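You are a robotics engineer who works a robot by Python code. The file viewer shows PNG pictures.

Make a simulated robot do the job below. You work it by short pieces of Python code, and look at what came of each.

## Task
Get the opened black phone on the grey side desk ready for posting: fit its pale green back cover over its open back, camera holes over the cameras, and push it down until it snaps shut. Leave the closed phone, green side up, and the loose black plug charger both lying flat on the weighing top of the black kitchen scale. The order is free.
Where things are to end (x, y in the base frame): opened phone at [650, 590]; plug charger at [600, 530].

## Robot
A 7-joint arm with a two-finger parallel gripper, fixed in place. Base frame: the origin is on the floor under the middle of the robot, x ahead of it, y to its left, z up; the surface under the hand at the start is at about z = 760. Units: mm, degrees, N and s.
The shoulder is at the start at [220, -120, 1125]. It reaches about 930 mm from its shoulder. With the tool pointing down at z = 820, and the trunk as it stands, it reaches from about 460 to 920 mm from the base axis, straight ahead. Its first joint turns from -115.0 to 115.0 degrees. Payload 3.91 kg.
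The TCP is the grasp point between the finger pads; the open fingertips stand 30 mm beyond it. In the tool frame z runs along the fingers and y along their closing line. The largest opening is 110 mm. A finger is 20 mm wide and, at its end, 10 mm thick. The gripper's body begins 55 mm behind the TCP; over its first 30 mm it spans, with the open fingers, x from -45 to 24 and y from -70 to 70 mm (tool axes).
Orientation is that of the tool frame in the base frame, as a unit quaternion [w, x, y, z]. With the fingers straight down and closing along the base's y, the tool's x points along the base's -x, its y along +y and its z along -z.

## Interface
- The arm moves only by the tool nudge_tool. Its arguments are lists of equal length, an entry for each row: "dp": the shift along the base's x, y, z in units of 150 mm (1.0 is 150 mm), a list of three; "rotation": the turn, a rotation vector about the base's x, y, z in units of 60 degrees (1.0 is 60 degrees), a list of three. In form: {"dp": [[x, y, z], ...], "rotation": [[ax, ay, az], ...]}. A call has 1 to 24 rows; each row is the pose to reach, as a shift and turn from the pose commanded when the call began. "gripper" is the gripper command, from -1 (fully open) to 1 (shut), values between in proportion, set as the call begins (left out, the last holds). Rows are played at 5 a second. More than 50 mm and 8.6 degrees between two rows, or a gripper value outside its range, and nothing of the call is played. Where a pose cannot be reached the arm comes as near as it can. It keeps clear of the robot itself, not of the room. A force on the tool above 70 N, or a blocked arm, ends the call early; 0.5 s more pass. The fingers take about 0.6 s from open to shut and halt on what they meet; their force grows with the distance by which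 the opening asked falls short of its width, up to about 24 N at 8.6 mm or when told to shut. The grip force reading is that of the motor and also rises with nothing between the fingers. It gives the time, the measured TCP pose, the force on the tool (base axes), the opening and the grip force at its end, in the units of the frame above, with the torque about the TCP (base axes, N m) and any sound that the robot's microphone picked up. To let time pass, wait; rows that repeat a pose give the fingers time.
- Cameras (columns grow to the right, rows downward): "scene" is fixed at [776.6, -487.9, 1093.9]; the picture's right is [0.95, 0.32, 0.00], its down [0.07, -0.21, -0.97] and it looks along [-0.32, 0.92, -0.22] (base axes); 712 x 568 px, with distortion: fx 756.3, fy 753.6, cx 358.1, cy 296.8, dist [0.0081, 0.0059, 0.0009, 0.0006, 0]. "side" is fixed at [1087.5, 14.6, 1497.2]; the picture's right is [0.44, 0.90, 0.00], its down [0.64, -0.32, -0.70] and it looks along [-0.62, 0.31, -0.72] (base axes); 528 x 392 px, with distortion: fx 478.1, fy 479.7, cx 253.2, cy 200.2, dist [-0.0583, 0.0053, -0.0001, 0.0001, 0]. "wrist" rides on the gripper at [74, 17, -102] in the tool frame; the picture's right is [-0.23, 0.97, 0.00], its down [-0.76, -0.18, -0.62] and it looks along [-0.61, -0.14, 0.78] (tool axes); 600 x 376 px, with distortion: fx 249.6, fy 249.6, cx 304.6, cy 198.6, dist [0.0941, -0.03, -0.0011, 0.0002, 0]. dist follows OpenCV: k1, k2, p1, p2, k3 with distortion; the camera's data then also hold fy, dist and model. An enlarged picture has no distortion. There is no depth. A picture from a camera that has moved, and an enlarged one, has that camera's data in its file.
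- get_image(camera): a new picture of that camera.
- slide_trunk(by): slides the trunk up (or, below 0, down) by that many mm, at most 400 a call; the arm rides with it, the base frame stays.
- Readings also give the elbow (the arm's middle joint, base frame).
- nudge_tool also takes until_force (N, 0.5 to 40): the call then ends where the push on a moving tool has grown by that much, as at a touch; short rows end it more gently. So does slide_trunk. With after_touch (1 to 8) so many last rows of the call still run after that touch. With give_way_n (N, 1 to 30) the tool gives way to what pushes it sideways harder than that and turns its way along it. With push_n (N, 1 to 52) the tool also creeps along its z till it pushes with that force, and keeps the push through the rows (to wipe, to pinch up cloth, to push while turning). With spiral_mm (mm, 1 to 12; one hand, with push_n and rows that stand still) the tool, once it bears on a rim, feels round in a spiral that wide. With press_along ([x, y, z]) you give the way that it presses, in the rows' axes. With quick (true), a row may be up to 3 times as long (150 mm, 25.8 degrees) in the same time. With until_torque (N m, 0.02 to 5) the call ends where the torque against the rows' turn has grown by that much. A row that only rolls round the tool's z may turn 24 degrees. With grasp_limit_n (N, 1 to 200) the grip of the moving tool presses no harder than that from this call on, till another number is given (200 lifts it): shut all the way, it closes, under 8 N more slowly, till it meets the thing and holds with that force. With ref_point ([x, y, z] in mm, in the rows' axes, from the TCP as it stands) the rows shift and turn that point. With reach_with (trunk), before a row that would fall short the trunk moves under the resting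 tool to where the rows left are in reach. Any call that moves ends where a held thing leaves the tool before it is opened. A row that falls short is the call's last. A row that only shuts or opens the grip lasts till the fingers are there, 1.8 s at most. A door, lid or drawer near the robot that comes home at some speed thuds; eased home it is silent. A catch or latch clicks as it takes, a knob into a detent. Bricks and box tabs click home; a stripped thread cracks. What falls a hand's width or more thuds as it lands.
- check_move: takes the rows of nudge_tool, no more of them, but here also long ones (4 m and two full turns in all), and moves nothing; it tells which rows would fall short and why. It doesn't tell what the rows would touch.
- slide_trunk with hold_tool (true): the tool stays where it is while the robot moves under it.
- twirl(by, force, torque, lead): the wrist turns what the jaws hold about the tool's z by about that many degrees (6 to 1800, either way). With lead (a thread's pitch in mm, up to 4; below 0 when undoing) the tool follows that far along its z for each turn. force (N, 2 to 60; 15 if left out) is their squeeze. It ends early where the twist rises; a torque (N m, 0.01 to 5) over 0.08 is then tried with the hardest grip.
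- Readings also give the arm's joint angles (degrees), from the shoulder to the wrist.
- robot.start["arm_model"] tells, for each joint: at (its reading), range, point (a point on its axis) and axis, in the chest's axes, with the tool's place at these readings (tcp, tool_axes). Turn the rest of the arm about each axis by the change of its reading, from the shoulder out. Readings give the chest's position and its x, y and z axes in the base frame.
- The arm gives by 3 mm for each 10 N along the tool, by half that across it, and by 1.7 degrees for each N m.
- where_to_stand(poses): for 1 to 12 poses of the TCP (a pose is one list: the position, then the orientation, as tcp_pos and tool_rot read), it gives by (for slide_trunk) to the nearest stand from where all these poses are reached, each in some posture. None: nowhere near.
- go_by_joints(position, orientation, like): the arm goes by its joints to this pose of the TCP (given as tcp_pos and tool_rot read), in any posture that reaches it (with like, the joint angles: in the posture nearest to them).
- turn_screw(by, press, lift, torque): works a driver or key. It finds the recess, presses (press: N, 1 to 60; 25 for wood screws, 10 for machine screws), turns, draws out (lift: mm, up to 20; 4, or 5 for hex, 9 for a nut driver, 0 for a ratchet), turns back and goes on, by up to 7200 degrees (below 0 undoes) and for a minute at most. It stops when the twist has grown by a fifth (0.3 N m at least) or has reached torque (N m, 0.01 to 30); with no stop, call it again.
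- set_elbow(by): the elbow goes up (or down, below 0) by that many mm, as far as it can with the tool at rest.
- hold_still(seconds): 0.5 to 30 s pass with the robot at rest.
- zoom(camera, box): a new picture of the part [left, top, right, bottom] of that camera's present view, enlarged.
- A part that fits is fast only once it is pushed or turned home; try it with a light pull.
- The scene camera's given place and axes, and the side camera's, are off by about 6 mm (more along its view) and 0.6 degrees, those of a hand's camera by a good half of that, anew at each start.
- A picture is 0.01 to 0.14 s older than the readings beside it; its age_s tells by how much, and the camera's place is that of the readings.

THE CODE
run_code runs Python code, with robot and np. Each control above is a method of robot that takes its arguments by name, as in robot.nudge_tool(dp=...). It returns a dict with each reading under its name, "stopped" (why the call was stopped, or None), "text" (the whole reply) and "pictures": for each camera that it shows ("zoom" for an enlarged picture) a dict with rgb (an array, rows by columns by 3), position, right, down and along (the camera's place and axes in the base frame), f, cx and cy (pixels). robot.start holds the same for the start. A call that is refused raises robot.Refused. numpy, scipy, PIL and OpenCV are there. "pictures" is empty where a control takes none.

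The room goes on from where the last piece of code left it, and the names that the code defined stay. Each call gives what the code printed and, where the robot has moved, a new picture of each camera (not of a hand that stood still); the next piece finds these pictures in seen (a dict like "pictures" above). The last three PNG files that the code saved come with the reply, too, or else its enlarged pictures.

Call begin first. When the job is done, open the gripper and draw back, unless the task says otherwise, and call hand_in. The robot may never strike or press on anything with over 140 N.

Request:
begin()

```text
The code runs in /workdir/runs/start0.
time: 0.0
tcp_pos: [269.2, 353.8, 1019.5]
tool_rot: [0.0, 0.0, 1.0, -0.001]
contact_force: [0.0, -0.1, 0.4]
wrist_torque: [0.0, -0.01, 0.0]
finger_gap: 109.8
grasp_force: 0.1
joint angles: [-67.2, 30.0, 21.9, 107.7, -15.3, 45.1, 97.3]
elbow: [296.3, 88.7, 1438.1]
trunk travel left (down, up): [-700.0, 290.0]
chest position: [220.4, -0.3, 1125.1]
chest axes: [[1.0, 0.0002, -0.0005], [-0.0002, 1.0, -0.0002], [0.0005, 0.0002, 1.0]]
at 0 s; pictures: scene, wrist, side
```

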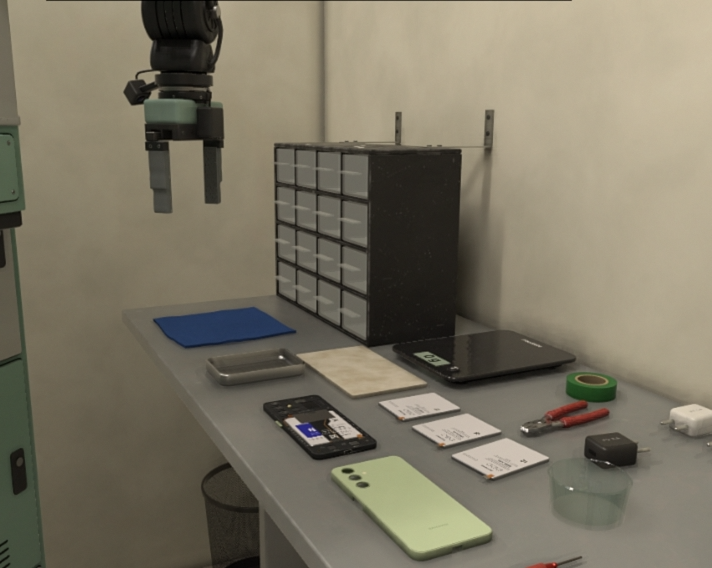

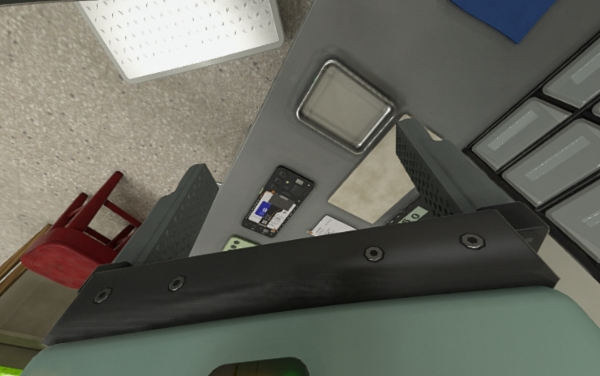

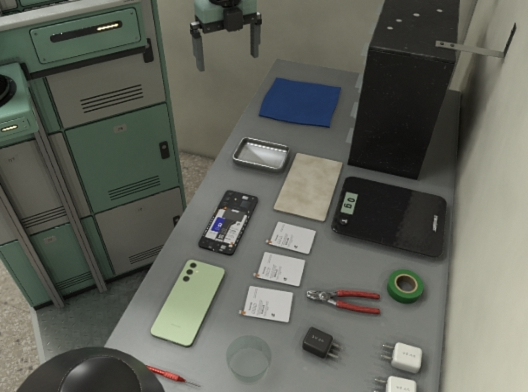

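```python
print(robot.start.keys())
print(robot.start['arm_model'])
for k,v in robot.start['pictures'].items():
    print(k,{a:b for a,b in v.items() if a!='rgb'})
from PIL import Image
Z={}
def zoom(cam,box,name=None):
    r=robot.zoom(camera=cam,box=box)
    p=r['pictures']['zoom']
    if name:
        Z[name]=p
        Image.fromarray(p['rgb']).save(name+'.png')
    return p
p=zoom('scene',[240,370,510,568],'s1');print(p['rgb'].shape,{a:b for a,b in p.items() if a!='rgb'})
p=zoom('side',[130,175,290,360],'d1');print(p['rgb'].shape)
p=zoom('side',[280,160,460,392],'d2')
```

```text
dict_keys(['stopped', 'text', 'time', 'tcp_pos', 'tool_rot', 'contact_force', 'wrist_torque', 'finger_gap', 'grasp_force', 'joint angles', 'elbow', 'trunk travel left (down, up)', 'chest position', 'chest axes', 'pictures', 'arm_model'])
{'at': [-67.21, 30.01, 21.86, 107.74, -15.3, 45.07, 97.28], 'range': [[-112.0, 112.0], [-18.0, 155.0], [-147.0, 147.0], [2.0, 147.0], [-164.0, 164.0], [-115.0, 115.0], [-172.0, 172.0]], 'point': [[-0.5, -120.2, -99.7], [-0.6, -120.2, 0.3], [21.5, -67.4, 99.5], [71.9, 89.4, 313.2], [68.9, 192.4, 262.7], [48.4, 354.1, 100.3], [48.5, 354.2, 30.3]], 'axis': [[0.0005, 0.0002, -1.0], [-0.9219, 0.3873, -0.0004], [0.1933, 0.461, 0.8661], [-0.9806, 0.0621, 0.1858], [-0.0892, 0.7027, -0.7059], [-0.9919, -0.1271, -0.0012], [0.0011, 0.0006, -1.0]], 'slides': [False, False, False, False, False, False, False], 'tcp': [48.6, 354.2, -104.7], 'tool_axes': [[-1.0, -0.0004, -0.0011], [-0.0004, 1.0, 0.0006], [0.0011, 0.0006, -1.0]]}
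scene {'position': array([ 776.6, -487.9, 1093.9]), 'right': array([0.9459, 0.3245, 0.    ]), 'down': array([ 0.0725, -0.2115, -0.9747]), 'along': array([-0.3163,  0.922 , -0.2236]), 'f': 756.3, 'cx': 358.1, 'cy': 296.8, 'fy': 753.6, 'dist': array([0.0081, 0.0059, 0.0009, 0.0006, 0.    ]), 'model': 'radial', 'age_s': 0.105}
wrist {'position': array([ 195.2,  372.2, 1122.1]), 'right': array([ 2.272e-01,  9.739e-01, -6.000e-04]), 'down': array([ 0.7614, -0.1773,  0.6236]), 'along': array([ 0.6072, -0.1421, -0.7818]), 'f': 249.6, 'cx': 304.6, 'cy': 198.6, 'fy': 249.6, 'dist': array([ 0.0941, -0.03  , -0.0011,  0.0002,  0.    ]), 'model': 'radial', 'age_s': 0.025}
side {'position': array([1087.5,   14.6, 1497.2]), 'right': array([0.4439, 0.8961, 0.    ]), 'down': array([ 0.6421, -0.3181, -0.6975]), 'along': array([-0.625 ,  0.3096, -0.7166]), 'f': 478.1, 'cx': 253.2, 'cy': 200.2, 'fy': 479.7, 'dist': array([-0.0583,  0.0053, -0.0001,  0.0001,  0.    ]), 'model': 'radial', 'age_s': 0.086}
(571, 712, 3) {'position': array([ 776.6, -487.9, 1093.9]), 'right': array([0.9459, 0.3245, 0.    ]), 'down': array([ 0.0725, -0.2115, -0.9747]), 'along': array([-0.3163,  0.922 , -0.2236]), 'f': 1995.8, 'cx': 311.5, 'cy': -169.8, 'age_s': 0.105}
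(393, 528, 3)
at 0 s; pictures: s1.png, d1.png, d2.png
```

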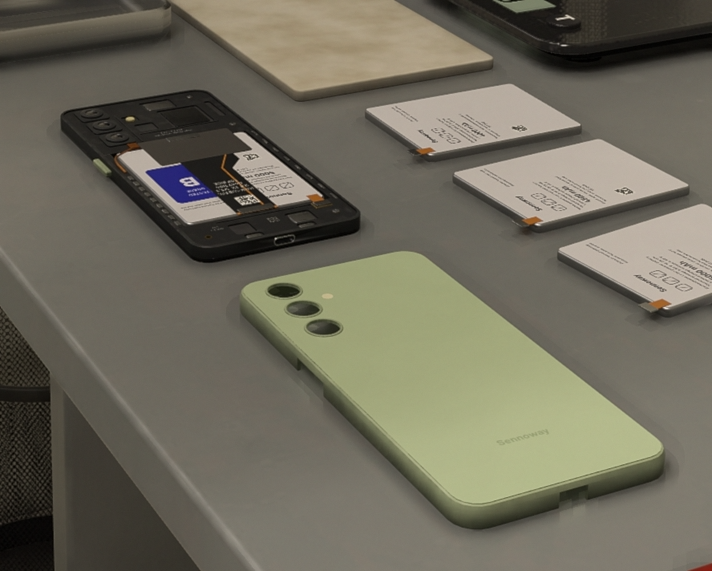

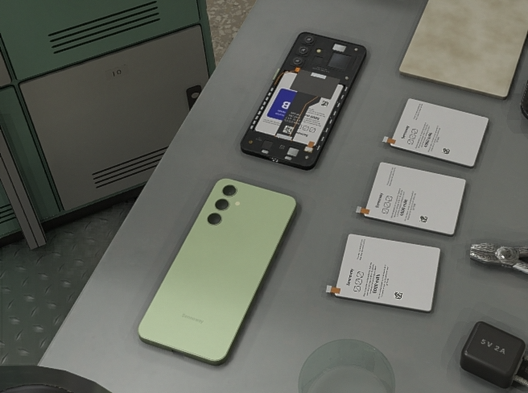

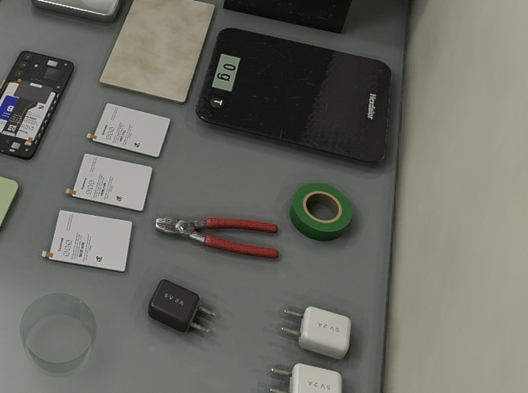

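```python
import cv2
from scipy.spatial.transform import Rotation as Rot
np.set_printoptions(precision=2,suppress=True,linewidth=150)
def ray(p,u,v):
    fx=p['f'];fy=p.get('fy',fx)
    if 'dist' in p and p['dist'] is not None:
        K=np.array([[fx,0,p['cx']],[0,fy,p['cy']],[0,0,1.]])
        x,y=cv2.undistortPointsIter(np.array([[[u,v]]],float),K,np.array(p['dist'],float),None,None,(3,100,1e-9))[0,0]
    else:
        x=(u-p['cx'])/fx;y=(v-p['cy'])/fy
    d=np.array(p['along'])+x*np.array(p['right'])+y*np.array(p['down'])
    return np.array(p['position'],float),d/np.linalg.norm(d)
def onz(p,u,v,z):
    o,d=ray(p,u,v);return o+d*(z-o[2])/d[2]
def proj(p,X):
    X=np.atleast_2d(np.array(X,float))-np.array(p['position'])
    c=np.stack([X@np.array(p['right']),X@np.array(p['down']),X@np.array(p['along'])],1)
    fx=p['f'];fy=p.get('fy',fx)
    K=np.array([[fx,0,p['cx']],[0,fy,p['cy']],[0,0,1.]])
    d=np.array(p['dist'],float) if 'dist' in p else np.zeros(5)
    return cv2.projectPoints(c,np.zeros(3),np.zeros(3),K,d)[0][:,0]
def tri(*obs):
    A=np.zeros((3,3));b=np.zeros(3);rs=[]
    for p,u,v in obs:
        o,d=ray(p,u,v);M=np.eye(3)-np.outer(d,d);A+=M;b+=M@o;rs.append((o,M))
    X=np.linalg.solve(A,b)
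    return X,np.array([np.linalg.norm(M@(X-o)) for o,M in rs])
S=robot.start['pictures']
print('cover cams',tri((Z['s1'],282,290),(Z['d1'],229,189)),tri((Z['s1'],324,328),(Z['d1'],215,218)))
print('phone flash',tri((Z['s1'],130,119),(Z['d1'],319,51)))
print('logo',tri((Z['s1'],523,437),(Z['d1'],192,317)))
for n,(u,v) in dict(c1=(220,176),c2=(299,198),c3=(223,364),c4=(137,333),p1=(300,30),p2=(368,46),p3=(313,168),p4=(239,146)).items():
    print(n,onz(Z['d1'],u,v,768))
for n,(u,v) in dict(s1=(217,26),s2=(394,60),s3=(385,162),s4=(194,118),chg=(174,299)).items():
    print(n,onz(Z['d2'],u,v,780))
print(proj(S['side'],[[650,590,780],[600,530,780]]))
print(proj(S['scene'],[[650,590,780],[600,530,780]]))
```

```text
cover cams (array([545.97, 154.42, 761.48]), array([1.62, 1.62])) (array([569.8 , 131.98, 760.99]), array([1.44, 1.44]))
phone flash (array([419.77, 301.66, 758.18]), array([2.69, 2.69]))
logo (array([653.71,  80.63, 762.01]), array([0.91, 0.91]))
c1 [535.63 150.98 768.  ]
c2 [589.45 204.91 768.  ]
c3 [707.36  87.62 768.  ]
c4 [652.27  35.96 768.  ]
p1 [396.01 292.53 768.  ]
p2 [447.86 344.94 768.  ]
p3 [564.62 229.93 768.  ]
p4 [510.94 179.2  768.  ]
s1 [482.35 537.78 780.  ]
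s2 [634.99 703.21 780.  ]
s3 [754.79 580.67 780.  ]
s4 [604.21 423.4  780.  ]
chg [792.62 279.01 780.  ]
[[411.34 218.11]
 [372.73 211.57]]
[[515.81 343.83]
 [474.17 351.97]]
at 0 s; pictures: none, as the robot has not moved
```

```python
def q2R(q): return Rot.from_quat([q[1],q[2],q[3],q[0]])
def R2q(R):
    x,y,z,w=R.as_quat();return [float(w),float(x),float(y),float(z)]
R0=Rot.from_matrix(np.array([[-1,0,0],[0,1,0],[0,0,-1.]]))
def ori(yaw,tilt=0,roll=0):
    # yaw about base z from start; tilt about tool y so fingers point toward tool +x side
    return Rot.from_euler('z',yaw,degrees=True)*R0*Rot.from_euler('y',tilt,degrees=True)*Rot.from_euler('x',roll,degrees=True)
last=robot.start
print(ori(-45,30).as_matrix())
for yaw,tilt,pos in [(-45,0,[650,590,810]),(-45,0,[580,515,810]),(-45,0,[560,495,810]),(-90,45,[635,565,805]),(-80,45,[620,545,805]),(-70,45,[640,530,805]),(-120,30,[595,520,815]),(-120,20,[595,520,815]),(-45,0,[793,279,795]),(-45,0,[480,262,790]),(-45,0,[621,120,790])]:
    r=robot.where_to_stand(poses=[list(map(float,pos))+R2q(ori(yaw,tilt))])
    print(yaw,tilt,pos,r['text'])
```

```text
[[-0.61  0.71 -0.35]
 [ 0.61  0.71  0.35]
 [ 0.5   0.   -0.87]]
-45 0 [650, 590, 810] by: None
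-45 0 [580, 515, 810] by: None
-45 0 [560, 495, 810] by: None
-90 45 [635, 565, 805] by: -100.0
-80 45 [620, 545, 805] by: -100.0
-70 45 [640, 530, 805] by: None
-120 30 [595, 520, 815] by: -100.0
-120 20 [595, 520, 815] by: -100.0
-45 0 [793, 279, 795] by: None
-45 0 [480, 262, 790] by: 0.0
-45 0 [621, 120, 790] by: 0.0
at 0 s; pictures: scene, wrist, side
```

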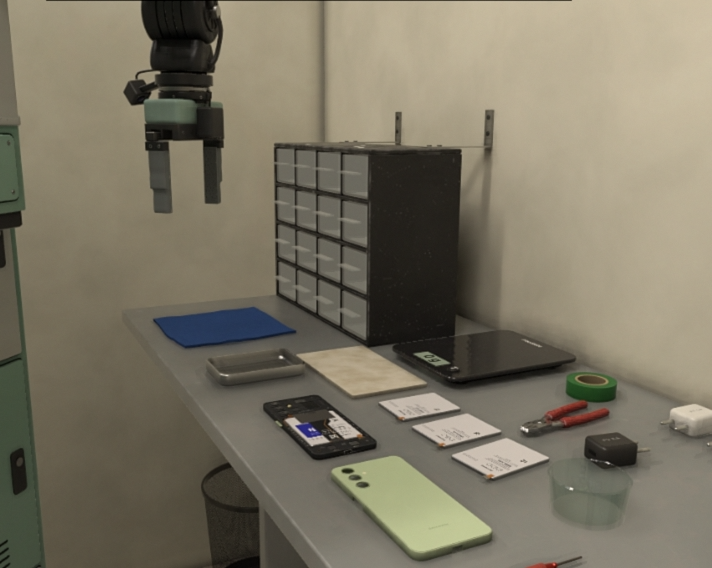

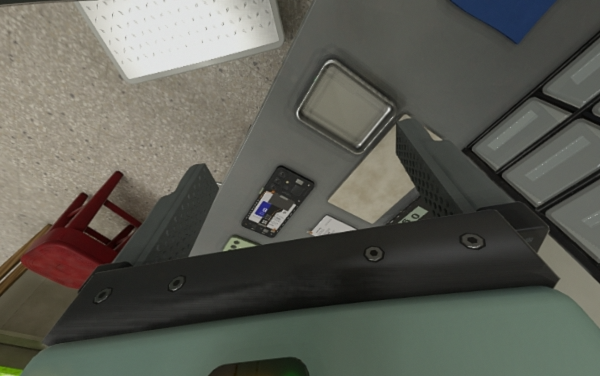

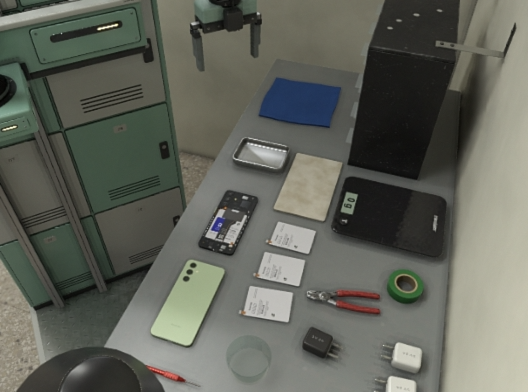

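```python
cmd={'p':np.array(last['tcp_pos'],float),'R':q2R(last['tool_rot'])}
def show(r):
    print('t',r['time'],'pos',r['tcp_pos'],'rot',r['tool_rot'],'F',r['contact_force'],'T',r['wrist_torque'],'gap',r['finger_gap'],'gf',r['grasp_force'],'stop',r['stopped'])
def rows_to(p,R,step=30,astep=6,hold=0,smooth=True):
    dp=np.array(p,float)-cmd['p'];rv=(R*cmd['R'].inv()).as_rotvec(degrees=True)
    k=1.5 if smooth else 1
    n=int(max(1,np.ceil(k*np.linalg.norm(dp)/step),np.ceil(k*np.linalg.norm(rv)/astep)))
    s=np.arange(1,n+1)/n
    if n>24-hold:
        n=24-hold;s=np.arange(1,n+1)/n
        if smooth and max(np.linalg.norm(dp)/48,np.linalg.norm(rv)/8.3)*1.5/n>1: smooth=False
    if smooth: s=3*s**2-2*s**3
    s=np.r_[s,np.ones(hold)]
    return [list(map(float,dp*t/150)) for t in s],[list(map(float,rv*t/60)) for t in s]
def move(p=None,R=None,step=30,astep=6,hold=0,smooth=True,v=True,**kw):
    global last
    p=cmd['p'] if p is None else np.array(p,float);R=cmd['R'] if R is None else R
    dp,rv=rows_to(p,R,step,astep,hold,smooth)
    r=robot.nudge_tool(dp=dp,rotation=rv,**kw);last=r
    e=np.linalg.norm(np.array(r['tcp_pos'])-p)
    if r['stopped'] or e>6 or 'push_n' in kw:
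        cmd['p']=np.array(r['tcp_pos'],float);cmd['R']=q2R(r['tool_rot'])
        print('RESYNC',r['text'])
    else:
        cmd['p']=p.copy();cmd['R']=R
    if v: show(r)
    return r
def chk(p,R):
    dp=np.array(p,float)-cmd['p'];rv=(R*cmd['R'].inv()).as_rotvec(degrees=True)
    n=12;s=np.arange(1,n+1)/n
    r=robot.check_move(dp=[list(map(float,dp*t/150)) for t in s],rotation=[list(map(float,rv*t/60)) for t in s]);print(r['text'])
chk([480,262,900],ori(-45,25))
r=move([480,262,900],ori(-45,25),hold=2)
print(r['text'])
```

```text
every row is in reach
t 3.5 pos [480.6, 263.1, 900.7] rot [-0.201, 0.374, 0.902, 0.084] F [0.5, 0.6, -0.2] T [0.03, 0.0, 0.01] gap 109.8 gf 0.0 stop None
time: 3.5
tcp_pos: [480.6, 263.1, 900.7]
tool_rot: [-0.201, 0.374, 0.902, 0.084]
contact_force: [0.5, 0.6, -0.2]
mean force: [-0.1, 0.12, -0.05]
wrist_torque: [0.03, 0.0, 0.01]
finger_gap: 109.8
grasp_force: 0.0
joint angles: [-21.7, 46.6, 29.6, 114.5, 10.3, 23.8, 78.8]
elbow: [491.7, 5.2, 1360.9]
joints allow a turn about the tool's z of: [140.0, -320.0]
trunk travel left (down, up): [-700.0, 290.0]
chest position: [220.9, -0.6, 1125.0]
chest axes: [[1.0, -0.0001, -0.0009], [0.0001, 1.0, 0.0], [0.0009, 0.0, 1.0]]
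at 4 s; pictures: scene, wrist, side
```

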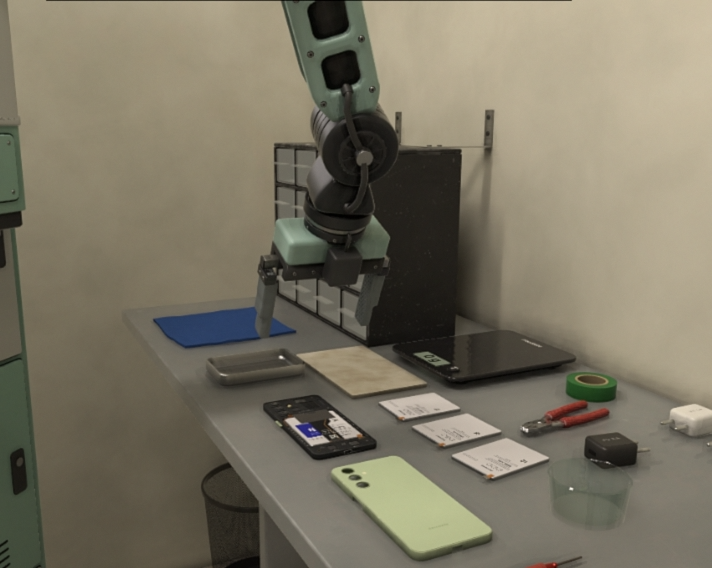

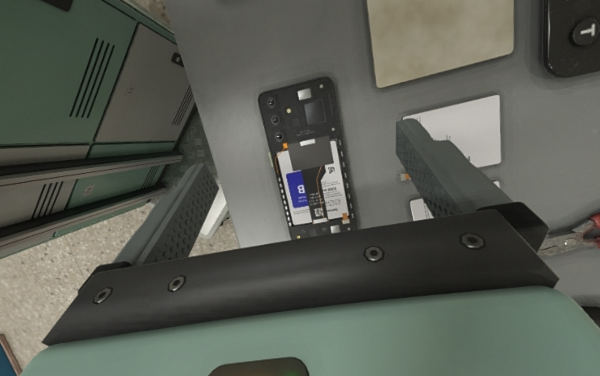

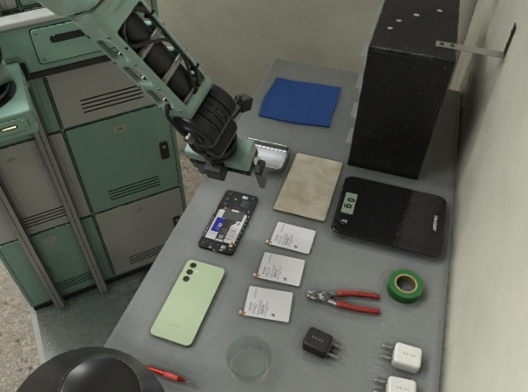

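```python
A=np.array([-.7071,.7071,0]);W=np.array([.7071,.7071,0]);UP=np.array([0,0,1.])
V={}
def snap(name,boxes=()):
    r=robot.get_image(camera='wrist');p=r['pictures']['wrist']
    V[name]=dict(full=p,tcp=np.array(r.get('tcp_pos',last['tcp_pos'])),rot=r.get('tool_rot',last['tool_rot']),z=[])
    for b in boxes:
        V[name]['z'].append(robot.zoom(camera='wrist',box=list(map(int,b)))['pictures']['zoom'])
    return V[name]
PH=np.array([480,262,768.])
r=move(PH-35*A+[0,0,72],ori(-45,25),hold=2)
v=snap('p1',[[200,10,440,160],[200,110,440,260]])
for i,z in enumerate(v['z']):
    Image.fromarray(z['rgb']).save(f'z{i}.png');print({a:b for a,b in z.items() if a!='rgb'},z['rgb'].shape)
print(robot.get_image(camera='wrist').keys())
```

```text
t 4.8 pos [504.7, 238.4, 841.0] rot [-0.202, 0.374, 0.901, 0.084] F [-1.0, -0.6, 0.6] T [0.0, 0.01, -0.03] gap 109.8 gf 0.0 stop None
{'position': array([499.7, 266.2, 963.3]), 'right': array([ 0.83,  0.54, -0.1 ]), 'down': array([ 0.55, -0.8 ,  0.24]), 'along': array([ 0.05, -0.25, -0.97]), 'f': 637.9, 'cx': 262.6, 'cy': 467.1, 'age_s': 0.045} (377, 600, 3)
{'position': array([499.7, 266.2, 963.3]), 'right': array([ 0.83,  0.54, -0.1 ]), 'down': array([ 0.55, -0.8 ,  0.24]), 'along': array([ 0.05, -0.25, -0.97]), 'f': 632.6, 'cx': 263.1, 'cy': 221.6, 'age_s': 0.045} (377, 600, 3)
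dict_keys(['stopped', 'text', 'taken', 'pictures'])
at 5 s; pictures: scene, wrist, side, z0.png, z1.png
```

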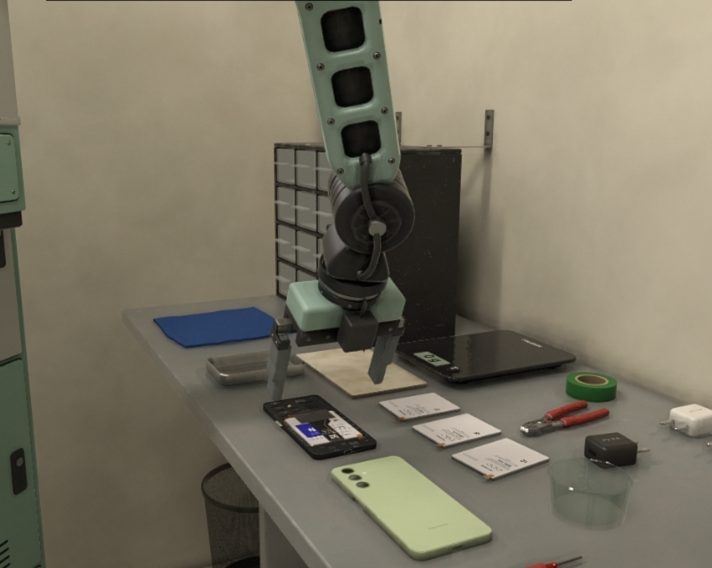

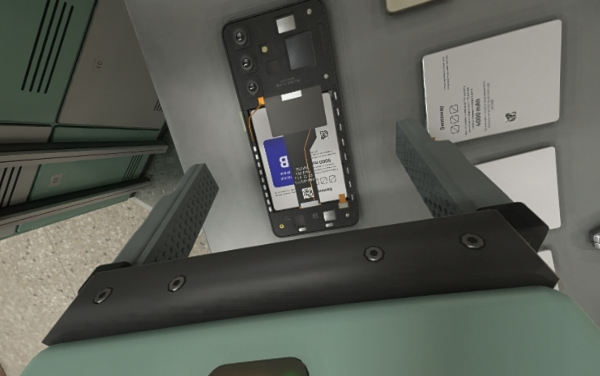

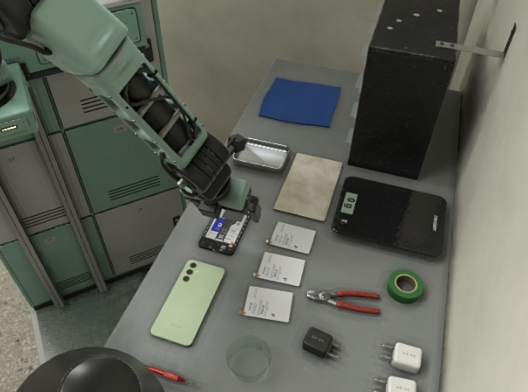

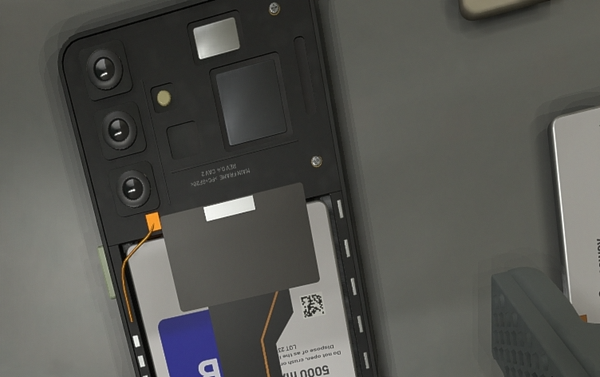

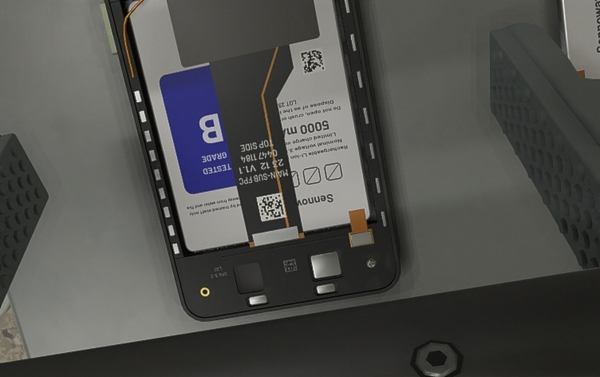

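```python
import time
def snap_roi(name,C,ha,hw,a=A,w=W,bw=192,bh=120):
    r=robot.get_image(camera='wrist');p=r['pictures']['wrist']
    pts=np.array([C+i*ha*a+j*hw*w for i in(-1,0,1) for j in(-1,0,1)])
    uv=proj(p,pts);lo=np.maximum(uv.min(0),0);hi=np.minimum(uv.max(0),[600,300])
    nx=int(max(1,np.ceil((hi[0]-lo[0])/(bw*.92))));ny=int(max(1,np.ceil((hi[1]-lo[1])/(bh*.92))))
    xs=np.linspace(lo[0],hi[0]-bw,nx) if nx>1 else [(lo[0]+hi[0]-bw)/2]
    ys=np.linspace(lo[1],hi[1]-bh,ny) if ny>1 else [(lo[1]+hi[1]-bh)/2]
    zs=[]
    for x in xs:
        for y in ys:
            x=int(np.clip(x,0,600-bw));y=int(np.clip(y,0,376-bh))
            zs.append(robot.zoom(camera='wrist',box=[x,y,x+bw,y+bh])['pictures']['zoom'])
    V[name]=dict(full=p,tcp=np.array(last['tcp_pos']),rot=last['tool_rot'],z=zs)
    return V[name]
def ortho(ps,C,ha,hw,a=A,w=W,s=5):
    H=int(2*ha*s);Wd=int(2*hw*s)
    jj,ii=np.meshgrid(np.arange(Wd),np.arange(H))
    X=C+((jj-Wd/2)/s)[...,None]*w+((H/2-ii)/s)[...,None]*a
    out=np.zeros((H,Wd,3),np.float32);best=np.zeros((H,Wd),np.float32)
    for p in ps:
        D=X-np.array(p['position']);x=D@np.array(p['right']);y=D@np.array(p['down']);z=D@np.array(p['along'])
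        x=x/z;y=y/z
        if 'dist' in p:
            k1,k2,p1,p2,k3=p['dist'];r2=x*x+y*y;f=1+k1*r2+k2*r2*r2
            x,y=x*f+2*p1*x*y+p2*(r2+2*x*x),y*f+p1*(r2+2*y*y)+2*p2*x*y
        u=(p['f']*x+p['cx']).astype(np.float32);v=(p.get('fy',p['f'])*y+p['cy']).astype(np.float32)
        h,w_=p['rgb'].shape[:2]
        m=np.minimum(np.minimum(u,w_-1-u),np.minimum(v,h-1-v));m[z<=0]=-1
        im=cv2.remap(p['rgb'],u,v,cv2.INTER_CUBIC)
        k=m>best;out[k]=im[k];best[k]=m[k]
    return out.astype(np.uint8)
def viewpose(C,yaw,tilt,back,h):
    R=ori(yaw,tilt);x=Rot.from_euler('z',yaw,degrees=True).apply([-1,0,0])
    return C-back*x+[0,0,h],R
t0=time.time()
ims=[]
for nm,yaw,tilt,back,h in [('pa',-45,25,20,75),('pb',-45,0,10,90),('pc',0,15,15,80),('pd',45,15,15,80)]:
    p,R=viewpose(PH,yaw,tilt,back,h)
    move(p,R,hold=3)
    v=snap_roi(nm,PH,90,46)
    ims.append(ortho(v['z'],PH,95,50,s=4))
    print(nm,len(v['z']),last['joint angles'])
Image.fromarray(np.hstack(ims)).save('o.png');print(time.time()-t0)
```

```text
t 5.7 pos [493.6, 247.5, 842.5] rot [-0.201, 0.373, 0.902, 0.084] F [-0.6, 0.5, 0.1] T [0.0, 0.0, -0.01] gap 109.8 gf 0.0 stop None
pa 3 [-20.1, 54.6, 28.2, 112.9, 7.2, 19.2, 76.1]
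t 7.8 pos [486.6, 256.5, 858.7] rot [0.001, 0.383, 0.924, 0.001] F [-0.8, -0.4, -0.2] T [-0.03, -0.02, 0.0] gap 109.8 gf 0.1 stop None
pb 4 [-55.8, 45.7, -1.3, 112.7, 2.1, 21.4, 98.1]
t 11.0 pos [494.0, 263.7, 849.3] rot [-0.13, -0.001, 0.991, 0.001] F [-0.4, -0.1, -0.1] T [0.02, 0.0, 0.01] gap 109.8 gf 0.1 stop None
pc 6 [-33.7, 53.5, 21.5, 102.9, -10.2, 36.2, 57.0]
t 14.1 pos [491.1, 272.3, 849.4] rot [-0.122, -0.378, 0.917, -0.047] F [-0.1, 0.9, -0.2] T [-0.02, 0.0, 0.02] gap 109.8 gf 0.0 stop None
pd 4 [-35.7, 57.1, 26.6, 96.9, -26.5, 48.0, 30.1]
21.629982233047485
at 14 s; pictures: scene, wrist, side, o.png
```

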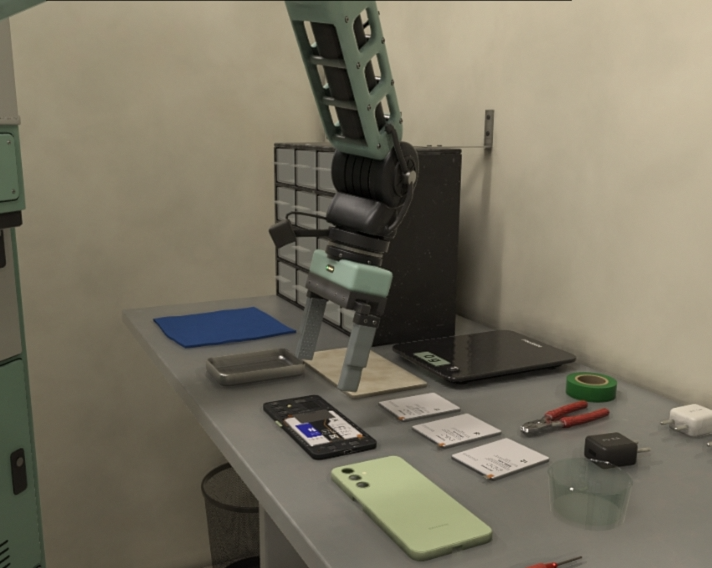

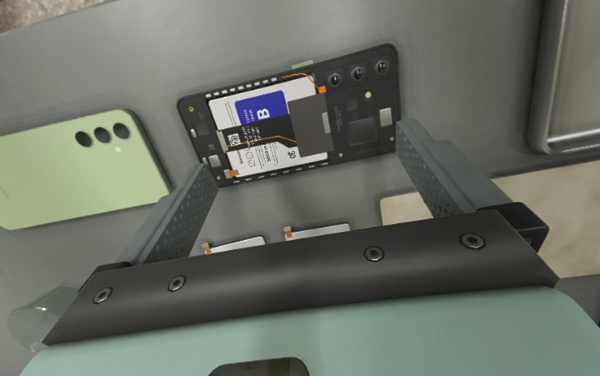

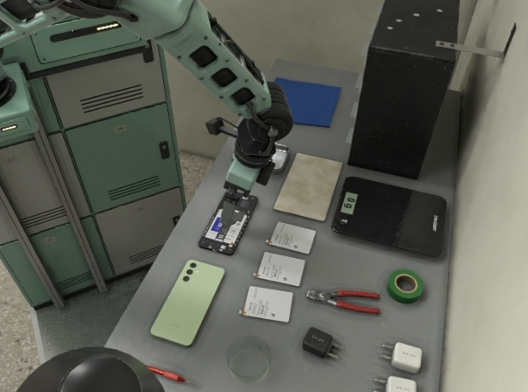

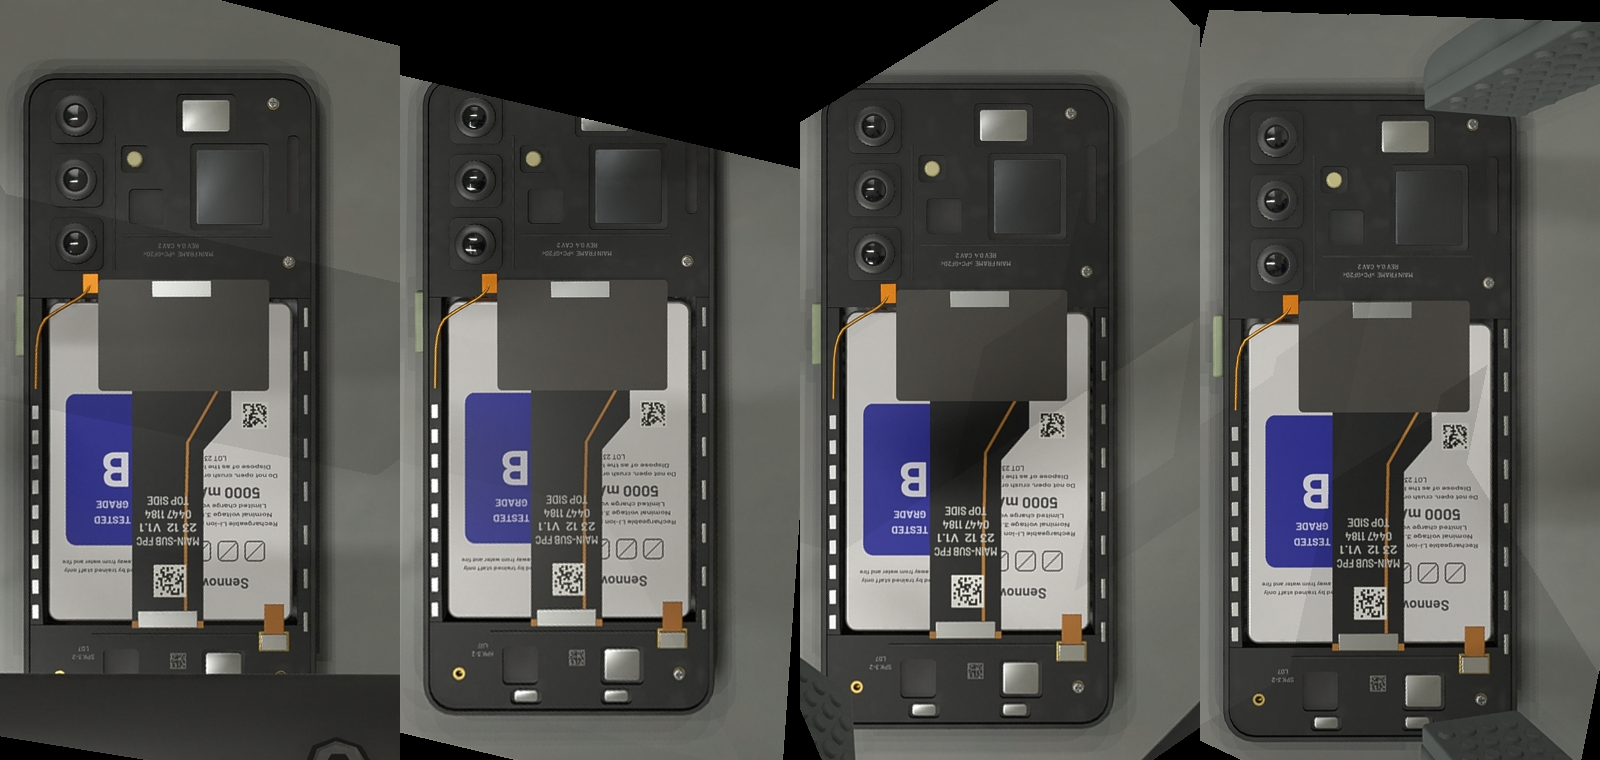

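```python
ims=[]
for nm,yaw,tilt,back,h in [('pe',90,5,0,95),('pf',135,10,10,95)]:
    p,R=viewpose(PH,yaw,tilt,back,h)
    move(p,R,hold=3)
    v=snap_roi(nm,PH,90,46)
    ims.append(ortho(v['z'],PH,95,50,s=4))
    print(nm,len(v['z']),last['joint angles'])
move(PH+[0,0,100],ori(20,0))
for nm,yaw,tilt,back,h in [('pg',-90,15,10,90),('ph',-125,15,10,80),('pi',-45,15,10,130),('pj',-45,0,-20,70)]:
    p,R=viewpose(PH,yaw,tilt,back,h)
    move(p,R,hold=3)
    v=snap_roi(nm,PH,90,46)
    ims.append(ortho(v['z'],PH,95,50,s=4))
    print(nm,len(v['z']),last['joint angles'])
Image.fromarray(np.hstack(ims)).save('o.png')
```

```text
t 17.2 pos [479.4, 263.1, 862.3] rot [-0.032, -0.705, 0.707, -0.031] F [0.0, 0.1, 0.3] T [0.0, 0.01, -0.02] gap 109.8 gf 0.0 stop None
pe 4 [-34.5, 51.2, 29.8, 109.1, -45.2, 37.5, 4.9]
t 20.3 pos [471.8, 271.1, 862.5] rot [0.036, 0.919, -0.383, 0.078] F [-0.4, -0.2, -0.1] T [0.01, 0.0, -0.01] gap 109.8 gf 0.0 stop None
pf 3 [-34.9, 52.8, 34.9, 109.6, -59.3, 44.1, -24.9]
t 25.5 pos [479.7, 262.1, 868.6] rot [0.0, -0.173, 0.985, 0.0] F [-0.3, -1.0, -0.1] T [-0.02, -0.02, 0.04] gap 109.8 gf 0.0 stop None
t 30.4 pos [478.7, 253.1, 858.4] rot [-0.091, 0.701, 0.701, 0.094] F [0.2, -0.1, 1.0] T [-0.01, -0.01, 0.02] gap 109.8 gf 0.1 stop None
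pg 6 [-41.0, 44.3, 12.1, 122.2, 24.5, 2.9, 114.4]
t 32.9 pos [474.3, 253.3, 849.1] rot [-0.06, 0.88, 0.458, 0.115] F [0.3, 0.3, -1.6] T [-0.01, 0.03, 0.01] gap 109.8 gf 0.0 stop None
ph 4 [-51.7, 44.5, 5.1, 124.1, 46.7, -5.0, 132.8]
t 37.8 pos [487.0, 256.5, 899.3] rot [-0.119, 0.381, 0.916, 0.05] F [0.4, 0.4, 0.2] T [0.02, 0.04, 0.01] gap 109.8 gf 0.1 stop None
pi 2 [-31.5, 43.0, 21.2, 114.4, 1.4, 23.8, 91.1]
t 39.3 pos [465.4, 277.5, 838.2] rot [0.0, 0.384, 0.924, 0.0] F [0.0, 0.0, -0.5] T [-0.01, 0.01, -0.04] gap 109.8 gf 0.0 stop None
pj 6 [-57.1, 48.9, 1.6, 110.7, -3.6, 20.4, 106.6]
at 39 s; pictures: scene, wrist, side
```

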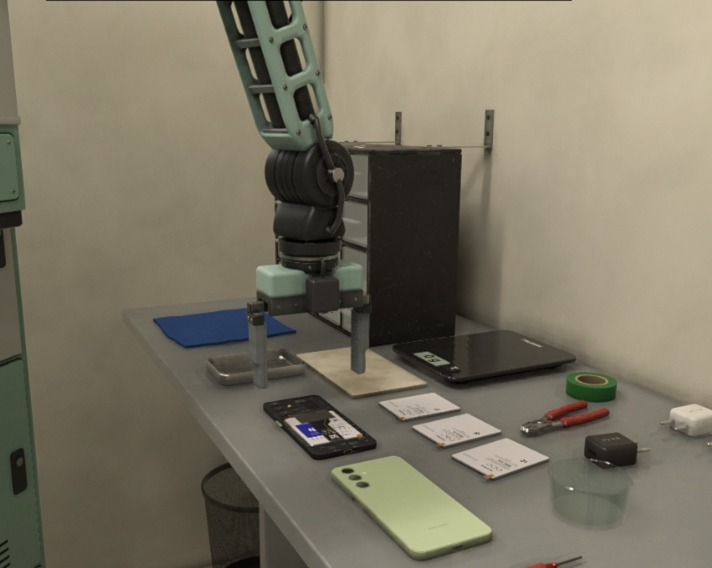

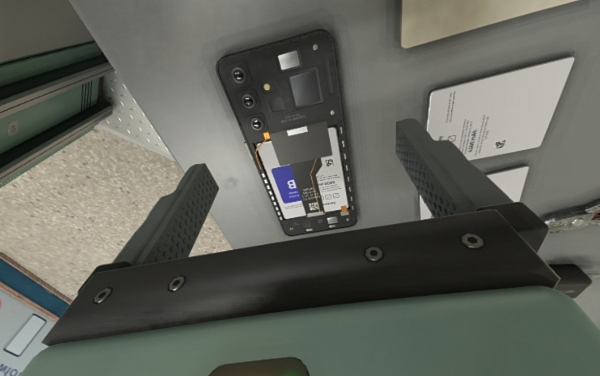

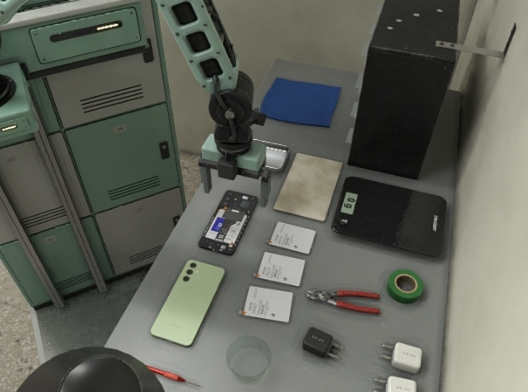

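```python
names=['pa','pb','pc','pd','pe','pf','pg','ph','pi','pj']
s=5;ha,hw=100,55
O={n:ortho(V[n]['z'],PH,ha,hw,s=s) for n in names}
G={n:cv2.GaussianBlur(cv2.cvtColor(O[n],cv2.COLOR_RGB2GRAY),(0,0),1.0) for n in names}
ref='pc'
def px2w(u,v,C=PH,ha=ha,hw=hw,s=s): return C+((u-hw*s)/s)*W+((ha*s-v)/s)*A
# features from pc's 4px/mm picture
f4=[(132,168),(88,293),(252,424),(167,591),(57,687),(112,478),(115,526),(178,530),(232,488),(272,630),(179,298),(203,125),(286,271),(271,113),(278,687),(175,671),(230,560),(90,575)]
feat=[((u/4-50+hw)*s,(v/4-95+ha)*s) for u,v in f4]
obs=[]
for k,(u,v) in enumerate(feat):
    u=int(u);v=int(v);h=24
    T=G[ref][v-h:v+h+1,u-h:u+h+1]
    for n in names:
        m=60;u0=max(0,u-h-m);v0=max(0,v-h-m)
        Sx=G[n][v0:v+h+m+1,u0:u+h+m+1]
        Rr=cv2.matchTemplate(Sx,T,cv2.TM_CCOEFF_NORMED);_,mx,_,(x,y)=cv2.minMaxLoc(Rr)
        if mx<0.8 or x in(0,Rr.shape[1]-1) or y in (0,Rr.shape[0]-1): continue
        dx=0.5*(Rr[y,x-1]-Rr[y,x+1])/(Rr[y,x-1]-2*Rr[y,x]+Rr[y,x+1]);dy=0.5*(Rr[y-1,x]-Rr[y+1,x])/(Rr[y-1,x]-2*Rr[y,x]+Rr[y+1,x])
        X=px2w(u0+x+dx+h,v0+y+dy+h)
        p=V[n]['z'][0];D=X-p['position'];c=np.array([D@p['right'],D@p['down'],D@p['along']])
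        obs.append((n,k,c/np.linalg.norm(c),mx))
print(len(obs))
from scipy.optimize import least_squares
def camRP(p): 
    M=np.stack([p['right'],p['down'],p['along']],1);U,_,Vt=np.linalg.svd(M);return U@Vt,np.array(p['position'],float)
CP={n:camRP(V[n]['z'][0]) for n in names}
nf=len(feat)
def res(x,pv=False):
    dR=Rot.from_rotvec(x[:3],degrees=True).as_matrix();dt=x[3:6];P=x[6:6+3*nf].reshape(-1,3);out=[]
    for n,k,c,mx in obs:
        M,o=CP[n];o2=o+M@dt;M2=M@dR
        d=M2.T@(P[k]-o2);out.append((d[:2]/d[2]-c[:2]/c[2])*d[2]*c[2])
    return np.concatenate(out)
x0=np.r_[np.zeros(6),np.concatenate([px2w(u,v) for u,v in feat])]
sol=least_squares(res,x0,loss='soft_l1',f_scale=0.3)
print(sol.x[:6]);rr=res(sol.x).reshape(-1,2)
for n in names:
    k=[i for i,o in enumerate(obs) if o[0]==n];print(n,len(k),np.median(rr[k],0),np.median(np.abs(rr[k]-np.median(rr[k],0)),0))
print(sol.x[6:].reshape(-1,3))
for n in names:
    R=q2R(V[n]['rot']);M,o=CP[n];print(n,R.inv().apply(o-V[n]['tcp']),R.inv().apply(M[:,2])*100)
```

```text
172
[-1.08  0.45 -0.19  1.96 -1.86 -2.26]
pa 16 [-0.42  0.1 ] [0.03 0.06]
pb 16 [ 0.11 -0.02] [0.03 0.02]
pc 18 [-0.5  -0.16] [0.04 0.06]
pd 17 [0.29 0.15] [0.08 0.11]
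pe 18 [ 0.29 -0.29] [0.21 0.09]
pf 16 [-0.51  0.37] [0.06 0.06]
pg 18 [0.12 0.1 ] [0.12 0.13]
ph 17 [ 0.01 -0.11] [0.07 0.09]
pi 18 [-0.09  0.12] [0.02 0.05]
pj 18 [ 0.58 -0.03] [0.03 0.05]
[[431.77 289.79 766.83]
 [446.35 259.71 766.99]
 [499.21 265.9  767.17]
 [513.77 221.12 768.2 ]
 [511.64 184.51 768.36]
 [483.94 231.17 767.26]
 [493.04 223.09 767.45]
 [504.86 233.88 767.94]
 [507.17 250.94 767.33]
 [539.67 233.08 767.92]
 [464.52 276.28 768.07]
 [436.57 310.7  765.35]
 [477.51 299.26 766.9 ]
 [446.5  324.5  767.46]
 [550.75 224.05 768.25]
 [529.75 208.32 768.08]
 [519.69 237.74 767.63]
 [497.42 209.98 767.67]]
pa [  73.99   16.9  -101.  ] [-60.57 -14.04  78.32]
pb [  73.15   16.21 -101.44] [-60.61 -14.15  78.27]
pc [  73.18   17.44 -101.32] [-60.65 -14.27  78.21]
pd [  73.46   18.76 -101.63] [-60.49 -14.17  78.36]
pe [  72.89   17.06 -101.59] [-60.7  -14.    78.23]
pf [  74.6    18.07 -102.94] [-60.65 -14.08  78.25]
pg [  72.77   17.06 -100.49] [-60.69 -14.17  78.2 ]
ph [  73.14   15.39 -100.89] [-60.68 -13.95  78.26]
pi [  74.81   16.79 -100.59] [-60.66 -14.17  78.23]
pj [  73.65   15.6  -102.  ] [-60.65 -13.97  78.27]
at 39 s; pictures: none, as the robot has not moved
```

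```python
cal=sol.x[:6].copy()
def fix(p):
    M,o=camRP(p);M2=M@Rot.from_rotvec(cal[:3],degrees=True).as_matrix()
    q=dict(p);q['position']=o+M@cal[3:6];q['right'],q['down'],q['along']=M2[:,0],M2[:,1],M2[:,2];return q
def fz(n): return [fix(p) for p in V[n]['z']]
def grid(im,ha,hw,s,st=10):
    im=im.copy();H,Wd=im.shape[:2]
    for t in range(-200,201,st):
        x=int(round(Wd/2+t*s));y=int(round(H/2-t*s))
        if 0<=x<Wd: cv2.line(im,(x,0),(x,12 if t else 30),(255,0,0),1);cv2.line(im,(x,H-1),(x,H-12),(255,0,0),1)
        if 0<=y<H: cv2.line(im,(0,y),(12 if t else 30,y),(255,0,0),1);cv2.line(im,(Wd-1,y),(Wd-12,y),(255,0,0),1)
    return im
Image.fromarray(np.hstack([grid(ortho(fz(n),PH,95,50,s=5),95,50,5) for n in ['pj','pi','pf']])).save('o1.png')
CV=np.array([621,120,768.]);ims=[]
for nm,yaw,tilt,back,h in [('ca',-45,0,-20,70),('cb',-45,25,10,85),('cc',20,15,10,85),('cd',-110,15,10,85)]:
    p,R=viewpose(CV,yaw,tilt,back,h)
    move(p,R,hold=3)
    v=snap_roi(nm,CV,92,48)
    ims.append(grid(ortho(fz(nm),CV,95,50,s=4),95,50,4))
Image.fromarray(np.hstack(ims)).save('o2.png')
```

```text
t 42.2 pos [605.9, 135.1, 838.7] rot [0.0, 0.384, 0.924, 0.0] F [-0.8, -0.1, 0.3] T [0.0, 0.0, 0.03] gap 109.8 gf 0.1 stop None
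t 44.3 pos [627.5, 113.5, 852.1] rot [-0.199, 0.373, 0.902, 0.084] F [-0.4, 0.5, -0.6] T [0.01, -0.01, 0.0] gap 109.8 gf 0.0 stop None
t 48.4 pos [629.4, 122.9, 852.2] rot [-0.131, -0.171, 0.976, -0.021] F [0.1, 0.5, 0.8] T [0.01, 0.02, 0.01] gap 109.8 gf 0.1 stop None
t 53.3 pos [616.2, 110.8, 853.4] rot [-0.074, 0.813, 0.567, 0.106] F [-0.2, -0.4, -0.7] T [-0.03, 0.0, 0.0] gap 109.8 gf 0.0 stop None
at 53 s; pictures: scene, wrist, side, o1.png, o2.png
```

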